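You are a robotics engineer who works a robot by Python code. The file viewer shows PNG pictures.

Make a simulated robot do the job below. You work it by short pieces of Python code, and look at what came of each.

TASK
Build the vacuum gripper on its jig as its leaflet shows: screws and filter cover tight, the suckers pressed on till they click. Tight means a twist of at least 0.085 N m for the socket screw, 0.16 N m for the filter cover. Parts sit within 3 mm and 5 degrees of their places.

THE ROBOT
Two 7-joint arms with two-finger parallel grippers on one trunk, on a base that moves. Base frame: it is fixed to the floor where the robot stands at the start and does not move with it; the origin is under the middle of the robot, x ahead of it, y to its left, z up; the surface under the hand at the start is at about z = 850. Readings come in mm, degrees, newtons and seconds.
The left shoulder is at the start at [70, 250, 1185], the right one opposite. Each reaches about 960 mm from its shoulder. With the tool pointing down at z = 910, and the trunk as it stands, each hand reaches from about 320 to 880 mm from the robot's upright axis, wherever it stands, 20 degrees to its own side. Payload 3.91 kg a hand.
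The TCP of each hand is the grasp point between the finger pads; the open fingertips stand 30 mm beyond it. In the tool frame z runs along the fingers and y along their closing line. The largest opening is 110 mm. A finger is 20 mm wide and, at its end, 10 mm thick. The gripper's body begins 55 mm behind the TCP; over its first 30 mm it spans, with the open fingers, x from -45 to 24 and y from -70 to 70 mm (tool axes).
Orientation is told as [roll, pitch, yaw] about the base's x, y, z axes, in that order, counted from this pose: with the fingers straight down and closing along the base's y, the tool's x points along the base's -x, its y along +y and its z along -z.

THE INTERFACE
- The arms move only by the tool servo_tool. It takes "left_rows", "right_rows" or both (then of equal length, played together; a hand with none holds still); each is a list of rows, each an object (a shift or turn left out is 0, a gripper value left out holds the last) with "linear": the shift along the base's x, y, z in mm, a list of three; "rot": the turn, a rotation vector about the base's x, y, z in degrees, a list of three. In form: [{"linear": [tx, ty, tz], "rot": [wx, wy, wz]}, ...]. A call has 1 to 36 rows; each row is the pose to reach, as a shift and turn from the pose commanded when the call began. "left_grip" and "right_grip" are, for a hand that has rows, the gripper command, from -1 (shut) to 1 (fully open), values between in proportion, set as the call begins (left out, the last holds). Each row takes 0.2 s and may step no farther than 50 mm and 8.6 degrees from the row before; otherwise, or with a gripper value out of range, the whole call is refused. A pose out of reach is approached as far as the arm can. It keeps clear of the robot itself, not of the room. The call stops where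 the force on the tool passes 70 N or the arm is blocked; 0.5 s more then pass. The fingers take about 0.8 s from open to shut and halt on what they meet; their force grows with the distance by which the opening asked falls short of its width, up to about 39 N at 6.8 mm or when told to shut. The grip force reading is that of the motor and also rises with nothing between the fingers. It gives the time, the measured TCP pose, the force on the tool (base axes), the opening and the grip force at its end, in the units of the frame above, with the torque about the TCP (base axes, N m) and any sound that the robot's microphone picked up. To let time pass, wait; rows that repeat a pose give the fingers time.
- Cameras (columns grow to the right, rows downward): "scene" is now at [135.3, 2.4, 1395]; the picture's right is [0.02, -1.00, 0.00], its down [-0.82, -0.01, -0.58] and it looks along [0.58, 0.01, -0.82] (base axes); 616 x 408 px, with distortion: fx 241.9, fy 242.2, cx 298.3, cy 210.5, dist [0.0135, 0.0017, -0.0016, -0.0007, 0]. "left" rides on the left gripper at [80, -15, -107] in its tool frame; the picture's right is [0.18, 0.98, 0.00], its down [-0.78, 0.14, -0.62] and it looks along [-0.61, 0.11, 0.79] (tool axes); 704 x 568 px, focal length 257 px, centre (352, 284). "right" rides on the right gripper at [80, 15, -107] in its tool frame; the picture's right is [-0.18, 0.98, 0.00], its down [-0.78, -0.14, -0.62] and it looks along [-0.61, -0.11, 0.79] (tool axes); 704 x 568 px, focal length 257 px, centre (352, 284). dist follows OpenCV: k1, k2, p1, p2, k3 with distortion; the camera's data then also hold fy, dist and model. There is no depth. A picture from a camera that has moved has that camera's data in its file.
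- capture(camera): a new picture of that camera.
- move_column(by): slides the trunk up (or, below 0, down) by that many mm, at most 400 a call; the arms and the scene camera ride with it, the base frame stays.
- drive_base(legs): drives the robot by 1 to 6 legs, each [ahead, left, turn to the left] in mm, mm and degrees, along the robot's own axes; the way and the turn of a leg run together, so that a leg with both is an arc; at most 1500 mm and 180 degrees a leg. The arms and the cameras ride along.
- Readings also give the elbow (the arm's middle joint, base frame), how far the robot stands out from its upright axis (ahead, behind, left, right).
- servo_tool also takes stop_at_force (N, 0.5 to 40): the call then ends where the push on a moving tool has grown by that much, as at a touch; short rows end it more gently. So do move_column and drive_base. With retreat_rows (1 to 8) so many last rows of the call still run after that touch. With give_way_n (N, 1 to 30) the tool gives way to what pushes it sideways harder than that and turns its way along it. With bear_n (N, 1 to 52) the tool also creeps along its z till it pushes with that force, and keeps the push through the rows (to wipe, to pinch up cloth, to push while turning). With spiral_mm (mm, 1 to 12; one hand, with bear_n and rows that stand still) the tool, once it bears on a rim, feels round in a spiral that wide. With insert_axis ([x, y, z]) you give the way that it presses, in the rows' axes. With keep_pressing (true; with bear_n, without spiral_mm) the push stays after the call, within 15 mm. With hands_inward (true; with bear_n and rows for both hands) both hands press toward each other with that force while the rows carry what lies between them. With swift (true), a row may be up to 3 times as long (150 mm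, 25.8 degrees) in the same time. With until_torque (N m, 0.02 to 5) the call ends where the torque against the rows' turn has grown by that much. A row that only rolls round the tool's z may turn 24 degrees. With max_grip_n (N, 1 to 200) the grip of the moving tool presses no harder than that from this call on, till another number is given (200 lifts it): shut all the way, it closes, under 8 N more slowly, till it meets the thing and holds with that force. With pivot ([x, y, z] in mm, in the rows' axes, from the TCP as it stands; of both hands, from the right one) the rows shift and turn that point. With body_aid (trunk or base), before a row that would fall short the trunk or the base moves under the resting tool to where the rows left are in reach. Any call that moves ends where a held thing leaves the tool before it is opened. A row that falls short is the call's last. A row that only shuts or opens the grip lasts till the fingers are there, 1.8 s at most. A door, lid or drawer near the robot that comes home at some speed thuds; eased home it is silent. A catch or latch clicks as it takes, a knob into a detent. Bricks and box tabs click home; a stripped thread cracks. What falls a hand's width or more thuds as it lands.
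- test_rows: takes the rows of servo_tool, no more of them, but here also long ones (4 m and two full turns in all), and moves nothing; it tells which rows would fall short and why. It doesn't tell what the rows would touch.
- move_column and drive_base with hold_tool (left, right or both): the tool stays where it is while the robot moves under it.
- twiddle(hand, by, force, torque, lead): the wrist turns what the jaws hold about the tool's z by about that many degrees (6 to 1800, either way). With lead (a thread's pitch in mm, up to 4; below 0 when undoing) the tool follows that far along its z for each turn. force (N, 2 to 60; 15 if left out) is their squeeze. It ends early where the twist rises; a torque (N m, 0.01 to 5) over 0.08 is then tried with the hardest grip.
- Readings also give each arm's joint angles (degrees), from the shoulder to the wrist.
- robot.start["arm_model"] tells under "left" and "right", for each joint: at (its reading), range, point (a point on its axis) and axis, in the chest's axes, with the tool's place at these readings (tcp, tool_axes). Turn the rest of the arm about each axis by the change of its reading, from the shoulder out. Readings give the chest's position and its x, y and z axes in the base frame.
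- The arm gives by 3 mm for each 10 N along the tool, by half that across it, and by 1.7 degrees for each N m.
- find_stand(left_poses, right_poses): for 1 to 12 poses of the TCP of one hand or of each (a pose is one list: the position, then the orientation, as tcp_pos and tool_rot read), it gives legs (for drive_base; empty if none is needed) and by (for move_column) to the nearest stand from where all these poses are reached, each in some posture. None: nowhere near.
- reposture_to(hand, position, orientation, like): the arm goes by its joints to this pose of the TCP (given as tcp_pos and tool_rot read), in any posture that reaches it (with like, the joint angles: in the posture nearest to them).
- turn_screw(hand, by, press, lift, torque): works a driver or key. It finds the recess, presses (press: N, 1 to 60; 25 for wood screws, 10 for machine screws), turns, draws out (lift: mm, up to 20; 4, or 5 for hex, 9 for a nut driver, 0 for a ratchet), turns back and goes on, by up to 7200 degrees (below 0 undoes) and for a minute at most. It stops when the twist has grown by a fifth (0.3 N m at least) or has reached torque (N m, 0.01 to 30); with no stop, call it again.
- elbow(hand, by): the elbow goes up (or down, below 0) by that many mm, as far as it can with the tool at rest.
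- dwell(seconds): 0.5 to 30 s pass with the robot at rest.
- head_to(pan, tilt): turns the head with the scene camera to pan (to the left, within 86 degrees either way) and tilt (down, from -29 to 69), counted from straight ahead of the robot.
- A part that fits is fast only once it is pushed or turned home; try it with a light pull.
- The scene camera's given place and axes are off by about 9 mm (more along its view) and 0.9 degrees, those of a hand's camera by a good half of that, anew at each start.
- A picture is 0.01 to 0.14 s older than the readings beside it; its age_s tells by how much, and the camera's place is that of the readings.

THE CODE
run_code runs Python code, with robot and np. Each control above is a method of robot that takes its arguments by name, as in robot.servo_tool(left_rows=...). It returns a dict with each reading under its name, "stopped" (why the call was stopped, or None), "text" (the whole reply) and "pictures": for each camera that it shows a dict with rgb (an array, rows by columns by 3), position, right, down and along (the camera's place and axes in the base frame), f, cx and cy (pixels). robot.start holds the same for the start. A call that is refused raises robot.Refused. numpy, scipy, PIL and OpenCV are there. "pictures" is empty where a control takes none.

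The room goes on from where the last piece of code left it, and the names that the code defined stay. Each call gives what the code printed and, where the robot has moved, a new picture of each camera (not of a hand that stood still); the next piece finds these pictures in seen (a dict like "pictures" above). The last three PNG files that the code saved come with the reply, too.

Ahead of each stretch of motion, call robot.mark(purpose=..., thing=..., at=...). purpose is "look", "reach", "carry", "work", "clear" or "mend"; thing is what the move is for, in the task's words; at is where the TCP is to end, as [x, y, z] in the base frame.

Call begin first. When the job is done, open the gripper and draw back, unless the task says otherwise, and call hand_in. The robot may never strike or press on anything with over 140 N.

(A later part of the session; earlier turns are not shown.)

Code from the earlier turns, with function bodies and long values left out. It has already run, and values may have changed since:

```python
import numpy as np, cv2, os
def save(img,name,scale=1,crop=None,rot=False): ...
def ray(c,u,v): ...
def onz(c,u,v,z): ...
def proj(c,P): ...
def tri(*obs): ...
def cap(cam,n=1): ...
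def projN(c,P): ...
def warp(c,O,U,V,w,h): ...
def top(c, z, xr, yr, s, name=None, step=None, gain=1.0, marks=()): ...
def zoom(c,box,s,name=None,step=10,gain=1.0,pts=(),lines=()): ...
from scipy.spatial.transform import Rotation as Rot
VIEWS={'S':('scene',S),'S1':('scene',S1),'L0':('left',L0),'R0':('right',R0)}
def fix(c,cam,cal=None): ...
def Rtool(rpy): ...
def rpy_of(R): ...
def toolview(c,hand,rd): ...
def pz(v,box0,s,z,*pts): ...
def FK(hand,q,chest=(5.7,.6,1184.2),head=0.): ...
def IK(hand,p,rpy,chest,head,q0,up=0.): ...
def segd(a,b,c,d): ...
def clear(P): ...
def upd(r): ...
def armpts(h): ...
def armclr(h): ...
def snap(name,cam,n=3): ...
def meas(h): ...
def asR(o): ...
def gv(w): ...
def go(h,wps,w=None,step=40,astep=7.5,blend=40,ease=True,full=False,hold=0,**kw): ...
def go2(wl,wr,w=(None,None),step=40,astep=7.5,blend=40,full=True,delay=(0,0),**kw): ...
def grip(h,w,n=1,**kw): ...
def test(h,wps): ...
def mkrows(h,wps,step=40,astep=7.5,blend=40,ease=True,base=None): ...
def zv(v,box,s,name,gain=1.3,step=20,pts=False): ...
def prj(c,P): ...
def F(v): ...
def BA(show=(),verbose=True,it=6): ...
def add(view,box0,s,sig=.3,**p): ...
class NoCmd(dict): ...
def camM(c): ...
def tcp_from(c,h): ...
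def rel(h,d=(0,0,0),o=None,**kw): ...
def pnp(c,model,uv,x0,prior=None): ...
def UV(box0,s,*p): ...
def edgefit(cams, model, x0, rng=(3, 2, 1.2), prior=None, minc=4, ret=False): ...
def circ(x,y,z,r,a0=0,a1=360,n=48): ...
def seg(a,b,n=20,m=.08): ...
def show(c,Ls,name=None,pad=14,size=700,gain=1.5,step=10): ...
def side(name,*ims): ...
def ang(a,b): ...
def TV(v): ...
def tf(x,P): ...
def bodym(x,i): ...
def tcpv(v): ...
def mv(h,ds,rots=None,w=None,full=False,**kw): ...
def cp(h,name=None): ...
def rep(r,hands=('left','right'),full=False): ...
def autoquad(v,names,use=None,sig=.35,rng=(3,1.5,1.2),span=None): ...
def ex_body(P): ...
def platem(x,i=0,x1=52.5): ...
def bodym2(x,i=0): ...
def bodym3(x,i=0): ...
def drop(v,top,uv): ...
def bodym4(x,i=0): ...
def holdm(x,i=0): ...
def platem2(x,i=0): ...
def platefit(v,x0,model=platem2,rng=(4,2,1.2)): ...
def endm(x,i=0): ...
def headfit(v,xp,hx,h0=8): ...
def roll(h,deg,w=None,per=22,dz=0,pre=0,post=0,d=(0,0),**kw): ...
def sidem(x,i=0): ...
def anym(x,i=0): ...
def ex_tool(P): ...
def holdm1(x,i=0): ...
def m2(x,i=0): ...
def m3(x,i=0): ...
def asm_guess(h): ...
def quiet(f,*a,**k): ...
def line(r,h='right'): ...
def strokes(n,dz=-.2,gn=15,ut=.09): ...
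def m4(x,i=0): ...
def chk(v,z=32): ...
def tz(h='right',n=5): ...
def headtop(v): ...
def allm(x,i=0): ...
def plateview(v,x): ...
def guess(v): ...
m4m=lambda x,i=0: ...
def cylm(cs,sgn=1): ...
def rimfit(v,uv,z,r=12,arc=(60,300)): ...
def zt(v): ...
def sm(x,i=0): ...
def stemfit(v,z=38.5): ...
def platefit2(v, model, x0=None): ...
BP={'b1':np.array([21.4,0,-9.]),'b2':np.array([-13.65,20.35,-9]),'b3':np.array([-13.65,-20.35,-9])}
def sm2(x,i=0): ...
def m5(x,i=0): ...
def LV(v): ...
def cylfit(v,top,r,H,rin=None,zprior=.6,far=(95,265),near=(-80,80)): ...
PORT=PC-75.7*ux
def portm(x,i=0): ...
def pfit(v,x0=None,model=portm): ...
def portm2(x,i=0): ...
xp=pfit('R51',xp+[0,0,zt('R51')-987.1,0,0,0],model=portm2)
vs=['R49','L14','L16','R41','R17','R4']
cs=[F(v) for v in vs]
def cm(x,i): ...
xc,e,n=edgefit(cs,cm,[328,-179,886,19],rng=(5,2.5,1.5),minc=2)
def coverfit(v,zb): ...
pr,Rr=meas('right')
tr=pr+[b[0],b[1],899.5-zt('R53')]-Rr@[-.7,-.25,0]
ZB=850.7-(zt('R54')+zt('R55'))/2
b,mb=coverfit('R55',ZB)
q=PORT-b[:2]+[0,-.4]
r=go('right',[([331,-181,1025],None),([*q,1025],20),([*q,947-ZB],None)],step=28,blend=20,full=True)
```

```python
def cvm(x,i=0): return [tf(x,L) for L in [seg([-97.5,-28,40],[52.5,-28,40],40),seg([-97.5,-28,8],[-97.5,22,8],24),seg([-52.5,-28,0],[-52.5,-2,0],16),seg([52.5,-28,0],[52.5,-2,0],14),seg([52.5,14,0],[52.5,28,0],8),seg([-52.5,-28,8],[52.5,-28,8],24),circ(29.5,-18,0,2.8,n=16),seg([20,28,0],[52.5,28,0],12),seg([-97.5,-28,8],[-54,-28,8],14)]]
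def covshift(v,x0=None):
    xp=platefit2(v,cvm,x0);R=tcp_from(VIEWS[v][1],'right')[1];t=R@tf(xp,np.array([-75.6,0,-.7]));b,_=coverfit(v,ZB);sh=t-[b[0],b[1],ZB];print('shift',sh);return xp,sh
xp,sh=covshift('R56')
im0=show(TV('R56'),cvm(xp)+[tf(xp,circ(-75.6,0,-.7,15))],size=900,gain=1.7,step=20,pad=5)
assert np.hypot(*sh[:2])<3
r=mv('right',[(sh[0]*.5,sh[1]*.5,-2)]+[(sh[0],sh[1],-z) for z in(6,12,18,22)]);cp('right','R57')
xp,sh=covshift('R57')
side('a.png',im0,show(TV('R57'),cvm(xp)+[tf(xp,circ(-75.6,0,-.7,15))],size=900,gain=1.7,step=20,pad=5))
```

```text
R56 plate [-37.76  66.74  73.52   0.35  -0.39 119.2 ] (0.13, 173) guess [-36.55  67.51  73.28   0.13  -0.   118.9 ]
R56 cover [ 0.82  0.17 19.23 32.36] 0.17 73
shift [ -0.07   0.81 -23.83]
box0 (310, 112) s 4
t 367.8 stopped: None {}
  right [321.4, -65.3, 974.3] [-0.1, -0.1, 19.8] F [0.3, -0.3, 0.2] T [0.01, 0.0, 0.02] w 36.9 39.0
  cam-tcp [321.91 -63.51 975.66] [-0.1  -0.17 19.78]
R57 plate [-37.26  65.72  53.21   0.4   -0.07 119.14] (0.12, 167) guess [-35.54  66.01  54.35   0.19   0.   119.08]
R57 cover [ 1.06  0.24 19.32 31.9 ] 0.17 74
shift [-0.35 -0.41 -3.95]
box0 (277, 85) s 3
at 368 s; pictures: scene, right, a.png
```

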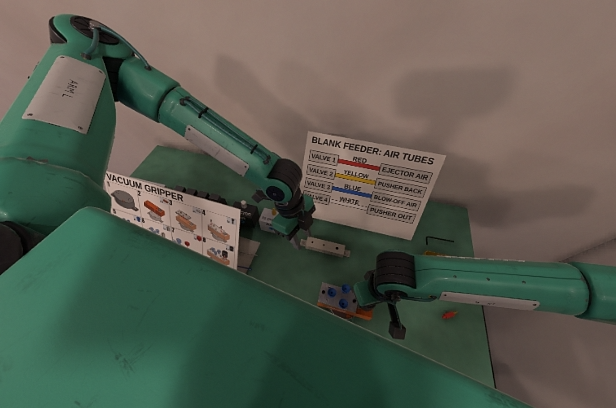

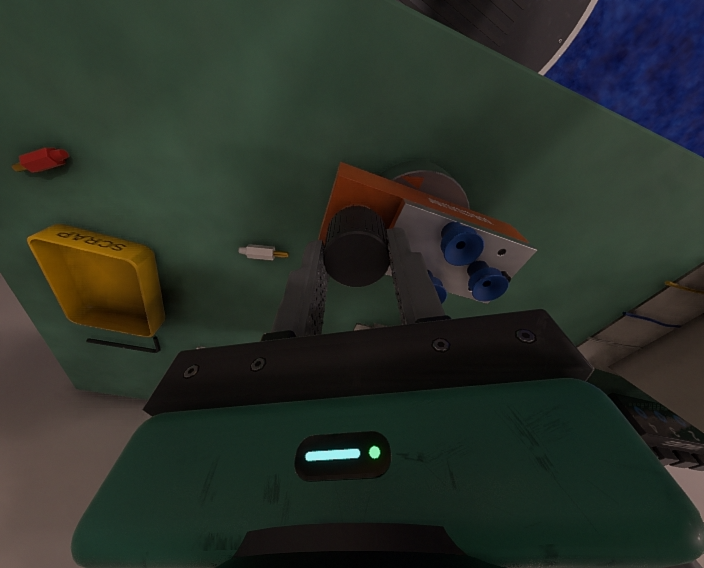

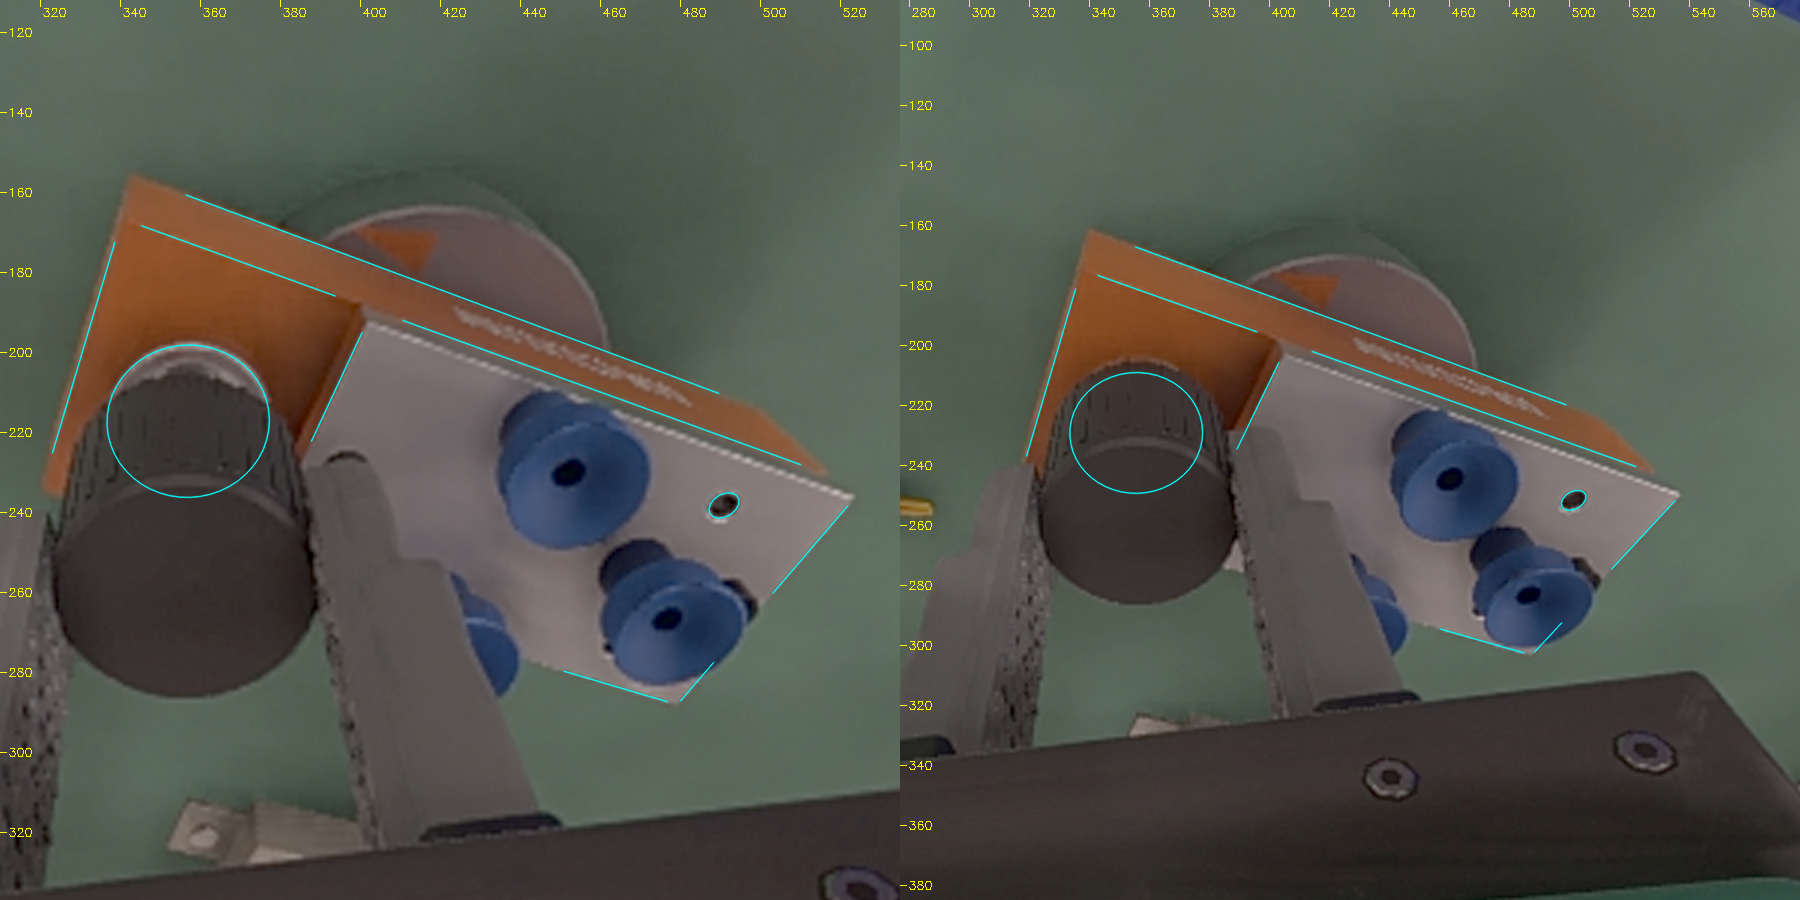

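```python
r=mv('right',[(-.3,-.35,-z) for z in np.arange(1.5,16.6,1.5)],stop_at_force=4);cp('right','R58')
xp,sh=covshift('R58',xp+[0,0,zt('R58')-zt('R57'),0,0,0])
```

```text
t 369.6 stopped: stopped in row 6 (right hand): the force on the tool changed by as much as was asked; the commanded pose now lies on the row's line, as far along as the tool got {}
  right [320.9, -63.5, 968.0] [-0.2, -0.1, 19.9] F [4.0, 0.5, -0.3] T [-0.02, -0.06, 0.04] w 36.8 38.8
  cam-tcp [321.75 -63.9  967.39] [-0.1  -0.11 19.67]
R58 plate [-37.4   65.88  46.29   0.41  -0.22 119.22] (0.11, 166) guess [-37.26  65.72  49.07   0.4   -0.07 119.14]
R58 cover [ 0.9   0.11 19.18 32.31] 0.11 74
shift [-0.28 -0.08  3.18]
at 370 s; pictures: scene, right
```

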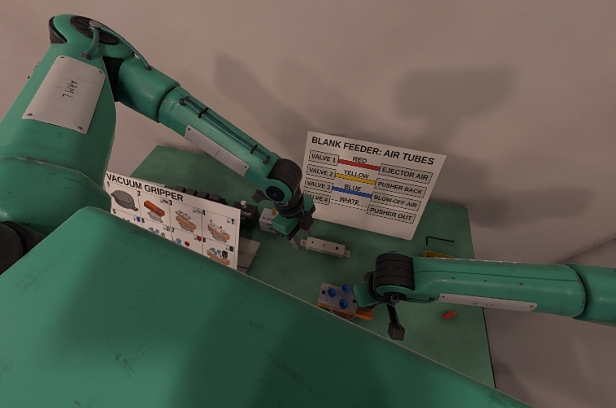

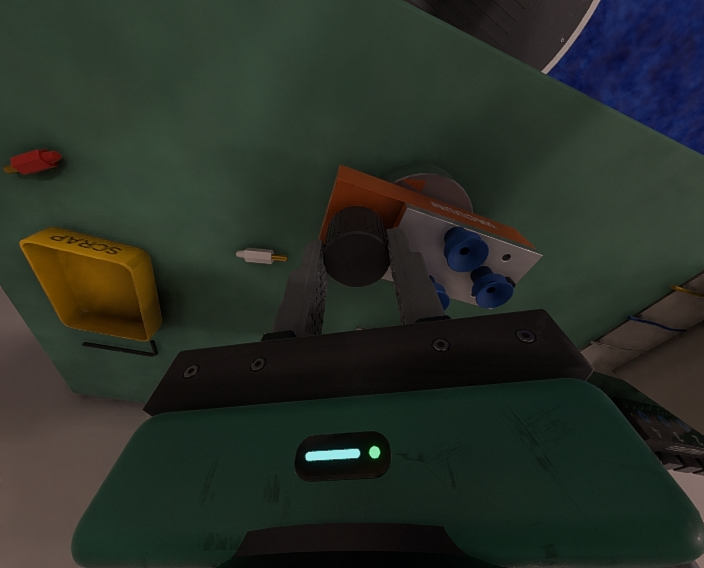

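```python
robot.mark(purpose="work",thing="filter cover",at=[321.5,-64,963])
n=27
r=mv('right',[(.5,0,-1)]+[(.5,0,-1-1.5*(i+1)/n) for i in range(n)],[(0,0,0)]+[(0,0,-10*(i+1)) for i in range(n)],until_torque=.22,full=True);cp('right','R59');snap('L29','left')
side('a.png',zv('R59',(200,130,440,330),4,None,gain=1.8),zv('L29',(295,280,345,330),16,None,gain=1.6))
```

```text
t 375.5 stopped: None {}
  right [321.4, -63.9, 966.3] [0.0, -0.1, 109.9] F [0.2, 1.3, 2.0] T [-0.06, -0.05, 0.06] w 36.8 38.8
    q [29.9, 32.2, -70.7, 123.6, -140.9, 100.1, 129.8] elbow [125.1, -373.2, 1103.4] clr 380 [70.0, -350.0]
  cam-tcp [321.28 -63.18 966.34] [ -0.24  -0.13 109.86]
at 375 s; pictures: scene, right, a.png
```

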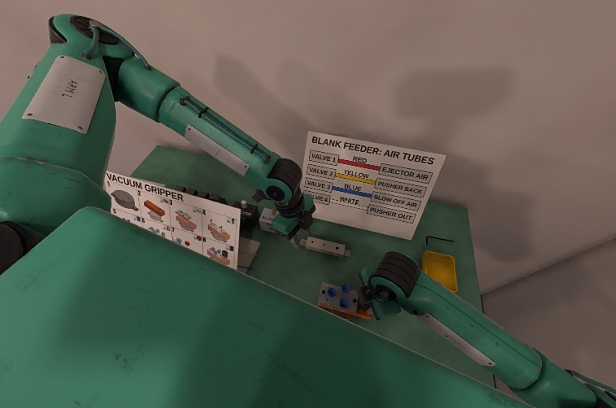

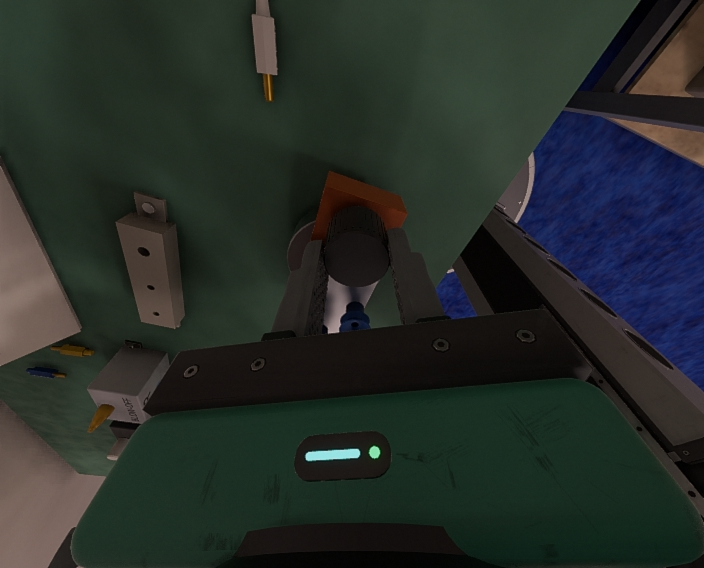

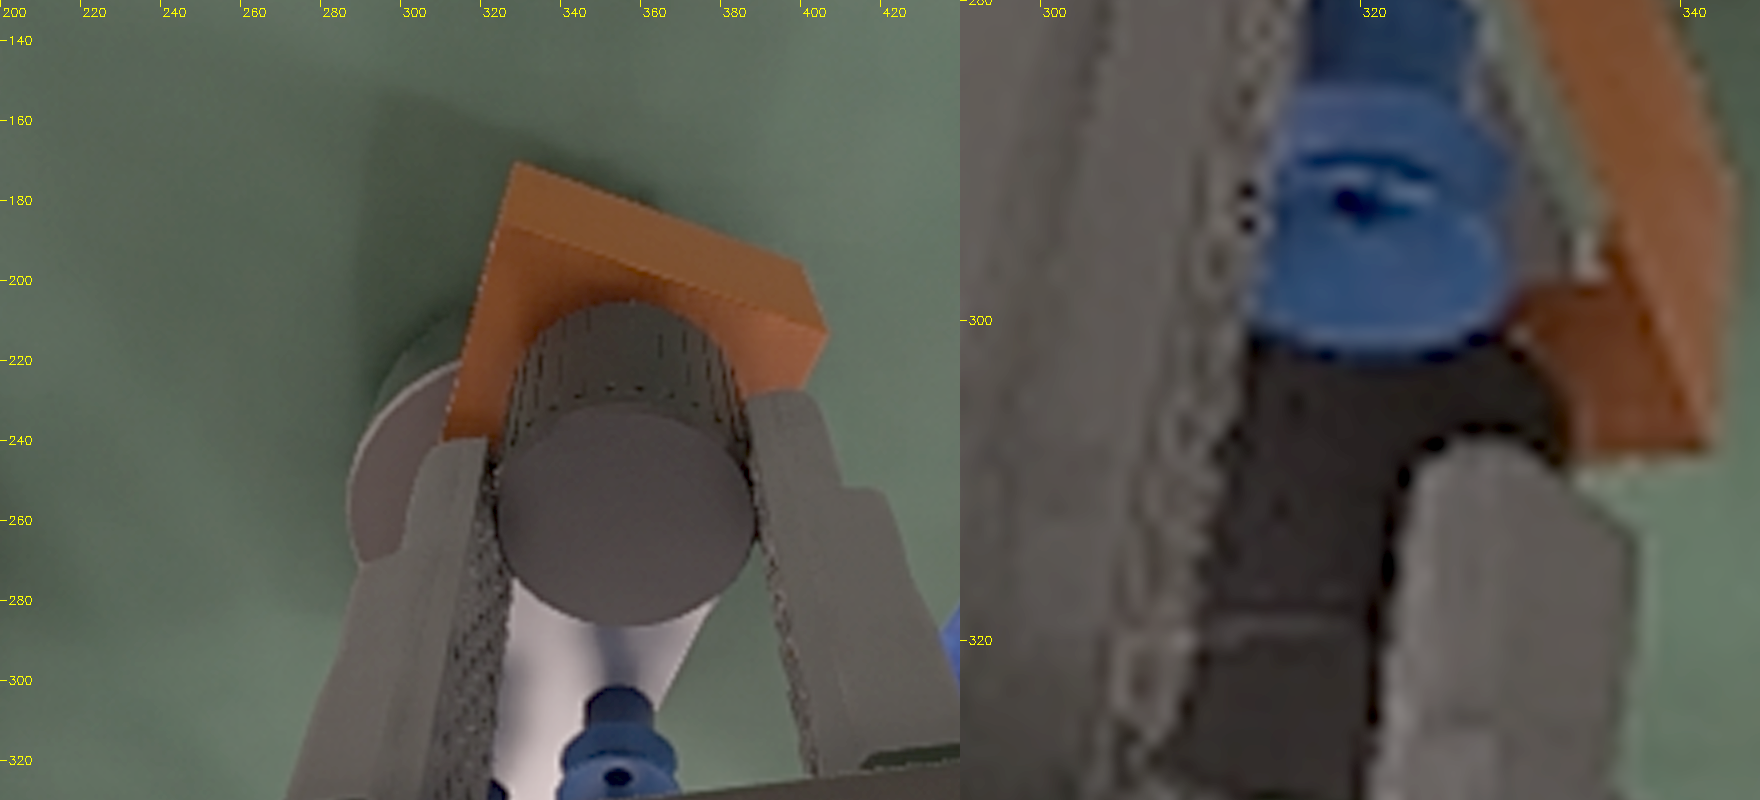

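```python
for k in range(4):
    r=quiet(roll,'right',270,w=50,pre=1,per=22);line(r)
    if r['stopped']:break
    r=quiet(roll,'right',-270,w=0,pre=1,per=10,dz=-1.3,until_torque=.22);line(r);print(r.get('heard'),r['right_joint angles'])
    if r['stopped'] or np.linalg.norm(r['right_ft_force'])>9 or r['right_tcp_pos'][2]<961:break
cp('right','R60');snap('L30','left');
```

```text
379.0  [321.7, -64.1, 966.0] 20.3 F [0.4, -1.1, -0.3] Tz -0.04 w 50.4 {}
385.2  [321.9, -64.2, 964.3] 109.8 F [-0.4, 1.1, -0.2] Tz 0.03 w 36.6 {}
None [29.7, 32.2, -70.6, 123.2, -141.0, 100.0, 129.6]
388.7  [321.9, -64.1, 965.3] 20.1 F [-0.3, 0.1, -0.8] Tz 0.0 w 50.5 {}
394.9  [323.2, -64.9, 961.2] 109.9 F [-0.3, 1.3, -0.8] Tz 0.02 w 36.7 {}
None [30.0, 32.3, -71.1, 123.2, -141.0, 99.5, 129.8]
398.4  [323.4, -64.6, 961.4] 20.1 F [-0.1, 0.0, -0.6] Tz -0.01 w 50.7 {}
404.7 stopped in row 28 (right hand): the torque grew by the amount asked; t [322.4, -64.9, 959.5] 119.6 F [0.5, 0.5, 0.1] Tz -0.3 w 36.4 {}
None [31.3, 32.8, -72.6, 123.1, -140.3, 98.4, 121.0]
  cam-tcp [322.96 -63.82 962.11] [ -0.32  -0.16 119.48]
at 405 s; pictures: scene, right
```

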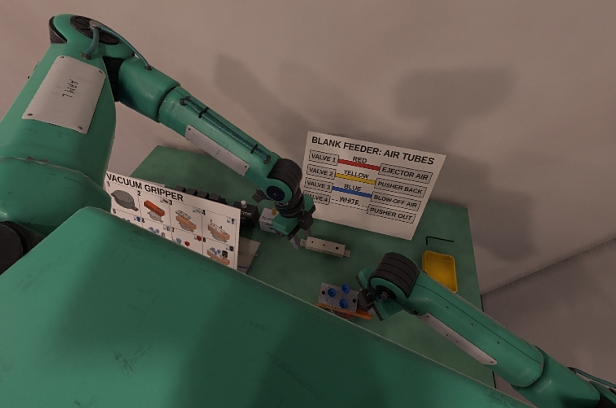

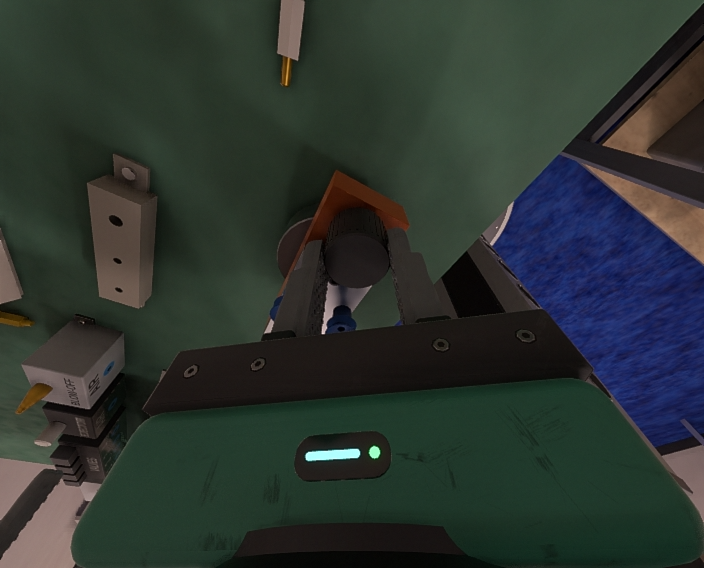

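```python
for k in range(14):
    r=quiet(mv,'right',[(0,0,0)],[(0,0,-1.2)]);line(r)
    if r.get('heard'):print(r['heard'])
    if r['right_ft_torque'][2]>.25 or r.get('heard'):break
```

```text
405.1  [321.9, -64.9, 959.5] 119.2 F [1.3, 1.1, -0.7] Tz 0.04 w 36.4 {}
405.6  [322.5, -63.9, 962.4] 118.5 F [-0.5, 1.5, -0.5] Tz 0.2 w 36.4 {}
406.1  [322.5, -63.9, 962.4] 117.4 F [-2.3, 1.0, 0.7] Tz 0.31 w 36.4 {}
at 406 s; pictures: scene
```

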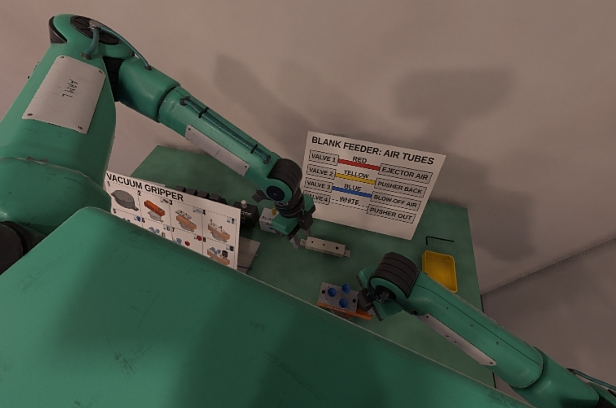

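```python
robot.mark(purpose="clear",thing="filter cover",at=[310,-90,1085])
r=grip('right',80)
r=go('right',[([322.5,-64,1020],None),([310,-90,1085],171)],step=28,blend=20,full=True)
cp('right','R61');snap('R61','right',5);snap('L31','left',5);snap('S4','scene',4)
zv('R61',(280,100,520,280),6,'a.png',gain=1.6)
side('b.png',zv('S2',(100,130,500,340),2.3,None),zv('S4',(100,130,500,340),2.3,None))
```

```text
t 406.7 stopped: None {'right_mean force': [-0.88, 0.22, -0.04]}
  right [322.8, -66.2, 961.7] [-0.3, -0.3, 116.7] F [0.0, -0.5, 0.7] T [0.04, 0.01, 0.02] w 80.4 0.1
t 409.4 stopped: None {}
  right [309.5, -89.5, 1084.3] [0.1, 0.0, 170.9] F [-0.3, 0.6, 0.2] T [0.0, 0.01, -0.03] w 80.4 0.0
    q [53.6, 38.4, -79.0, 136.4, -118.9, 101.4, 83.7] elbow [192.6, -432.6, 1213.3] clr 437 [90.0, -270.0]
  cam-tcp [ 308.77  -87.99 1085.79] [  0.26  -0.04 170.81]
at 409 s; pictures: scene, right, a.png, b.png
```

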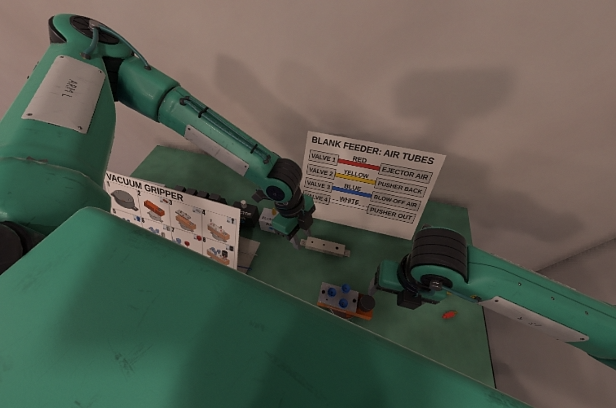

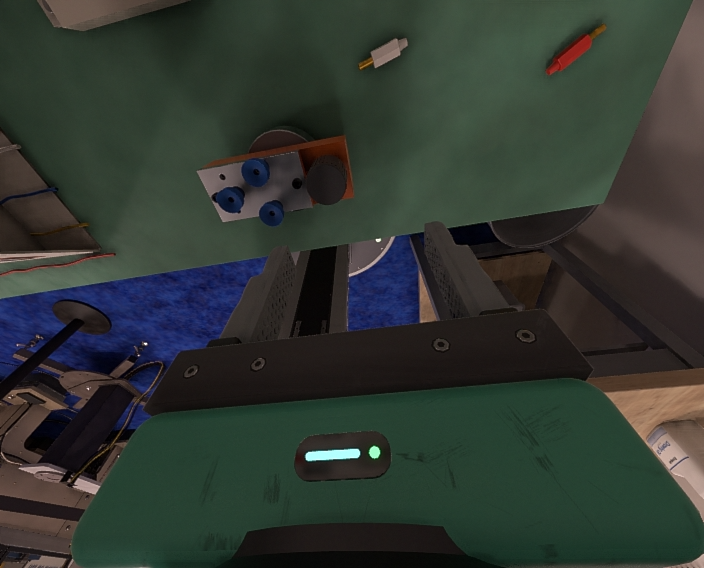

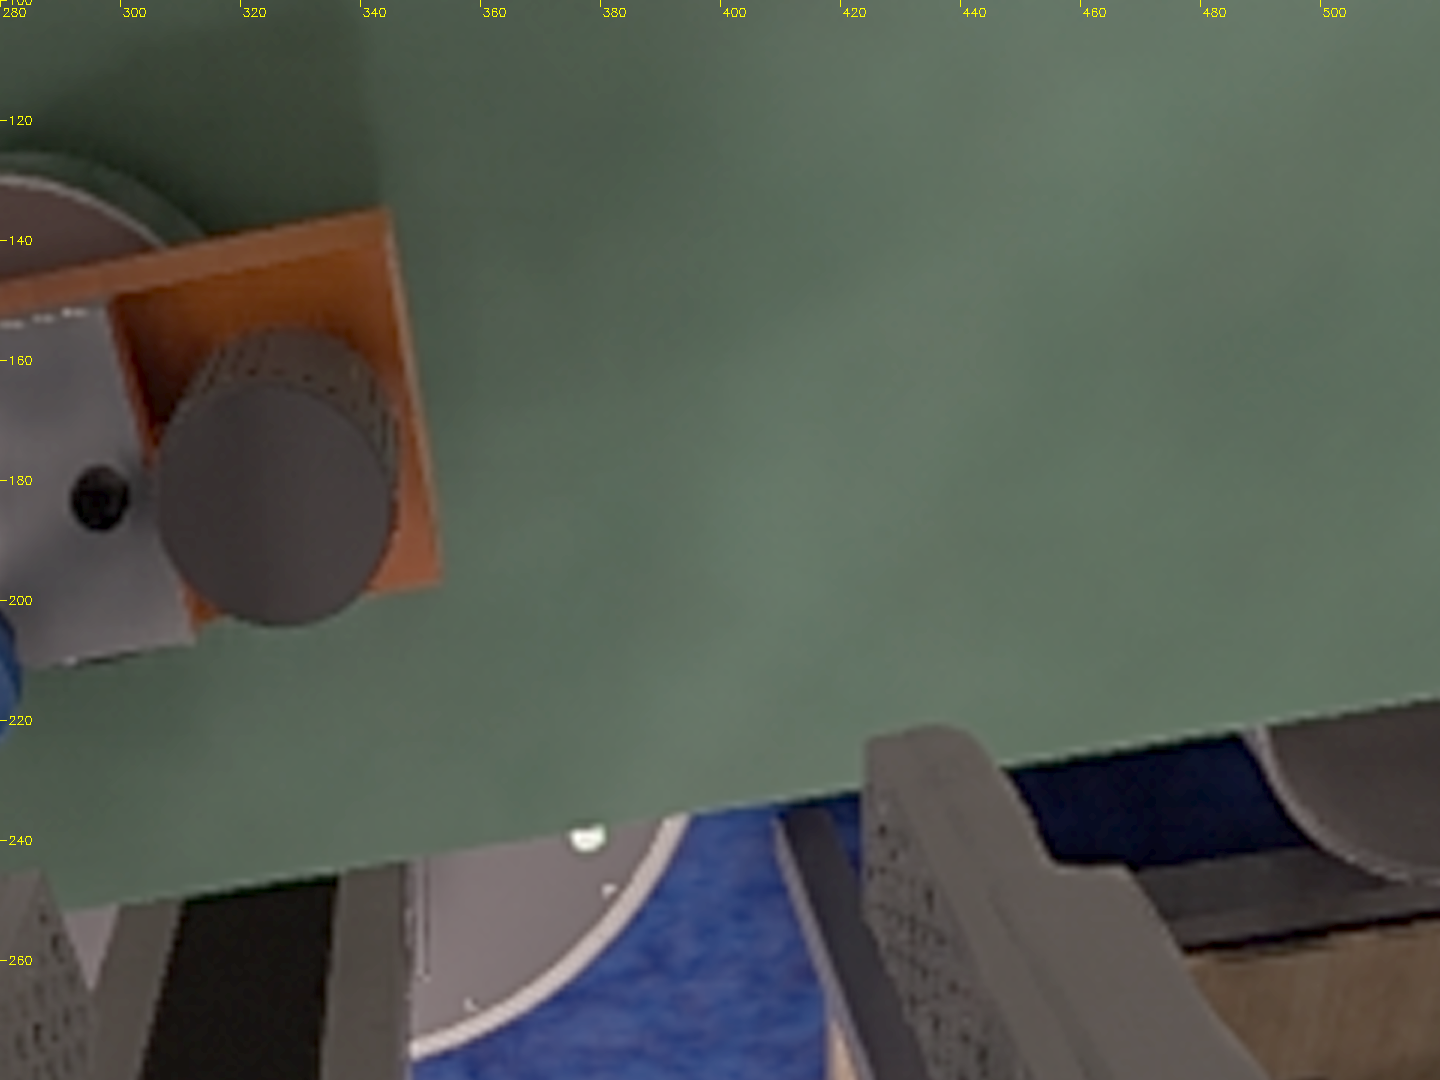

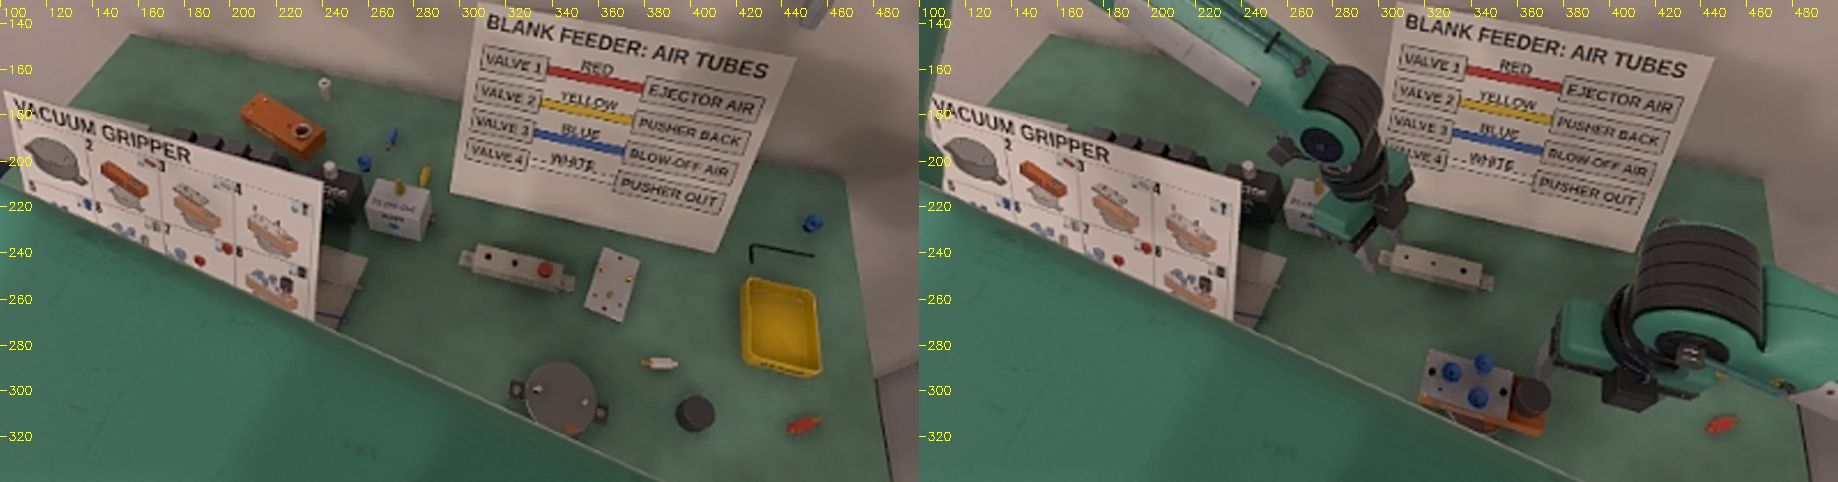

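```python
def fm(x,i=0): return [tf(x,L) for L in [seg([-97.5,28,40],[52.5,28,40],40),seg([-97.5,-28,40],[-97.5,28,40],20),seg([52.5,28,0],[52.5,8,0],12),seg([52.5,-28,0],[52.5,-12,0],10),seg([52.5,-28,0],[5,-28,0],20),seg([-52.5,-28,0],[-34,-28,0],8),circ(29.5,18,0,2.8,n=16),seg([-97.5,28,8],[-54,28,8],14)]]
xp=platefit2('R61',fm);pv=plateview('R61',xp)
j=edgefit([pv],lambda x,i:[circ(x[0],x[1],40.7,45,50,130,30)],[-22.5,0],rng=(2,1.2));print('jig middle in plate frame (should be -22.5, 0)',j)
cv=edgefit([pv],lambda x,i:[circ(-75.6,0,x[0]-31.8,19.2,200,340,30),circ(-75.6,0,x[0],19.2,40,170,30)],[8.],rng=(2,1.2));print('cover rim (body top = 8)',cv)
for k in BP: print(k,edgefit([pv],lambda x,i:[circ(x[0],x[1],-24,11.7,200,400,30)],BP[k][:2],rng=(2,1.2))[0]-BP[k][:2])
R=tcp_from(VIEWS['R61'][1],'right')[1];print('assembly rpy',rpy_of(R@Rot.from_euler('xyz',xp[3:],degrees=True).as_matrix()))
side('a.png',zv('R61',(185,110,370,240),7,None,gain=1.6)[::-1,::-1])
```

```text
R61 plate [   8.16 -102.36  163.16   -0.07    0.25  -89.41] (0.1, 146) guess [   8.48 -101.97  164.02   -0.04    0.26  -89.89]
jig middle in plate frame (should be -22.5, 0) (array([-22.66,   0.06]), 0.1, 30)
cover rim (body top = 8) (array([7.05]), 0.16, 60)
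b1 [0.08 0.17]
b2 [0.28 0.06]
b3 [0.24 0.18]
assembly rpy [  0.03  -0.01 -99.78]
at 409 s; pictures: a.png
```

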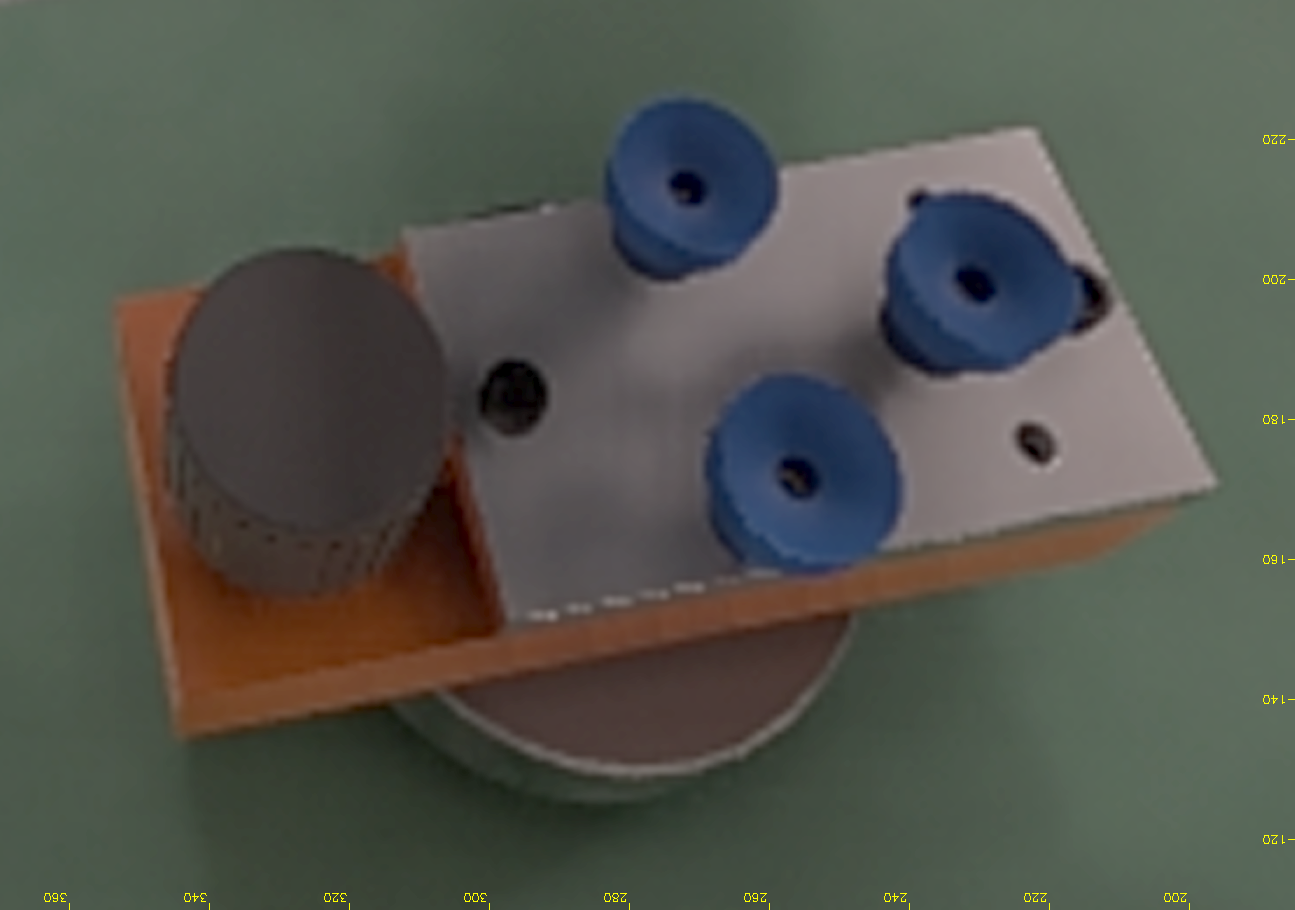

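Request:
hand_in()

```text
Handed in.
```

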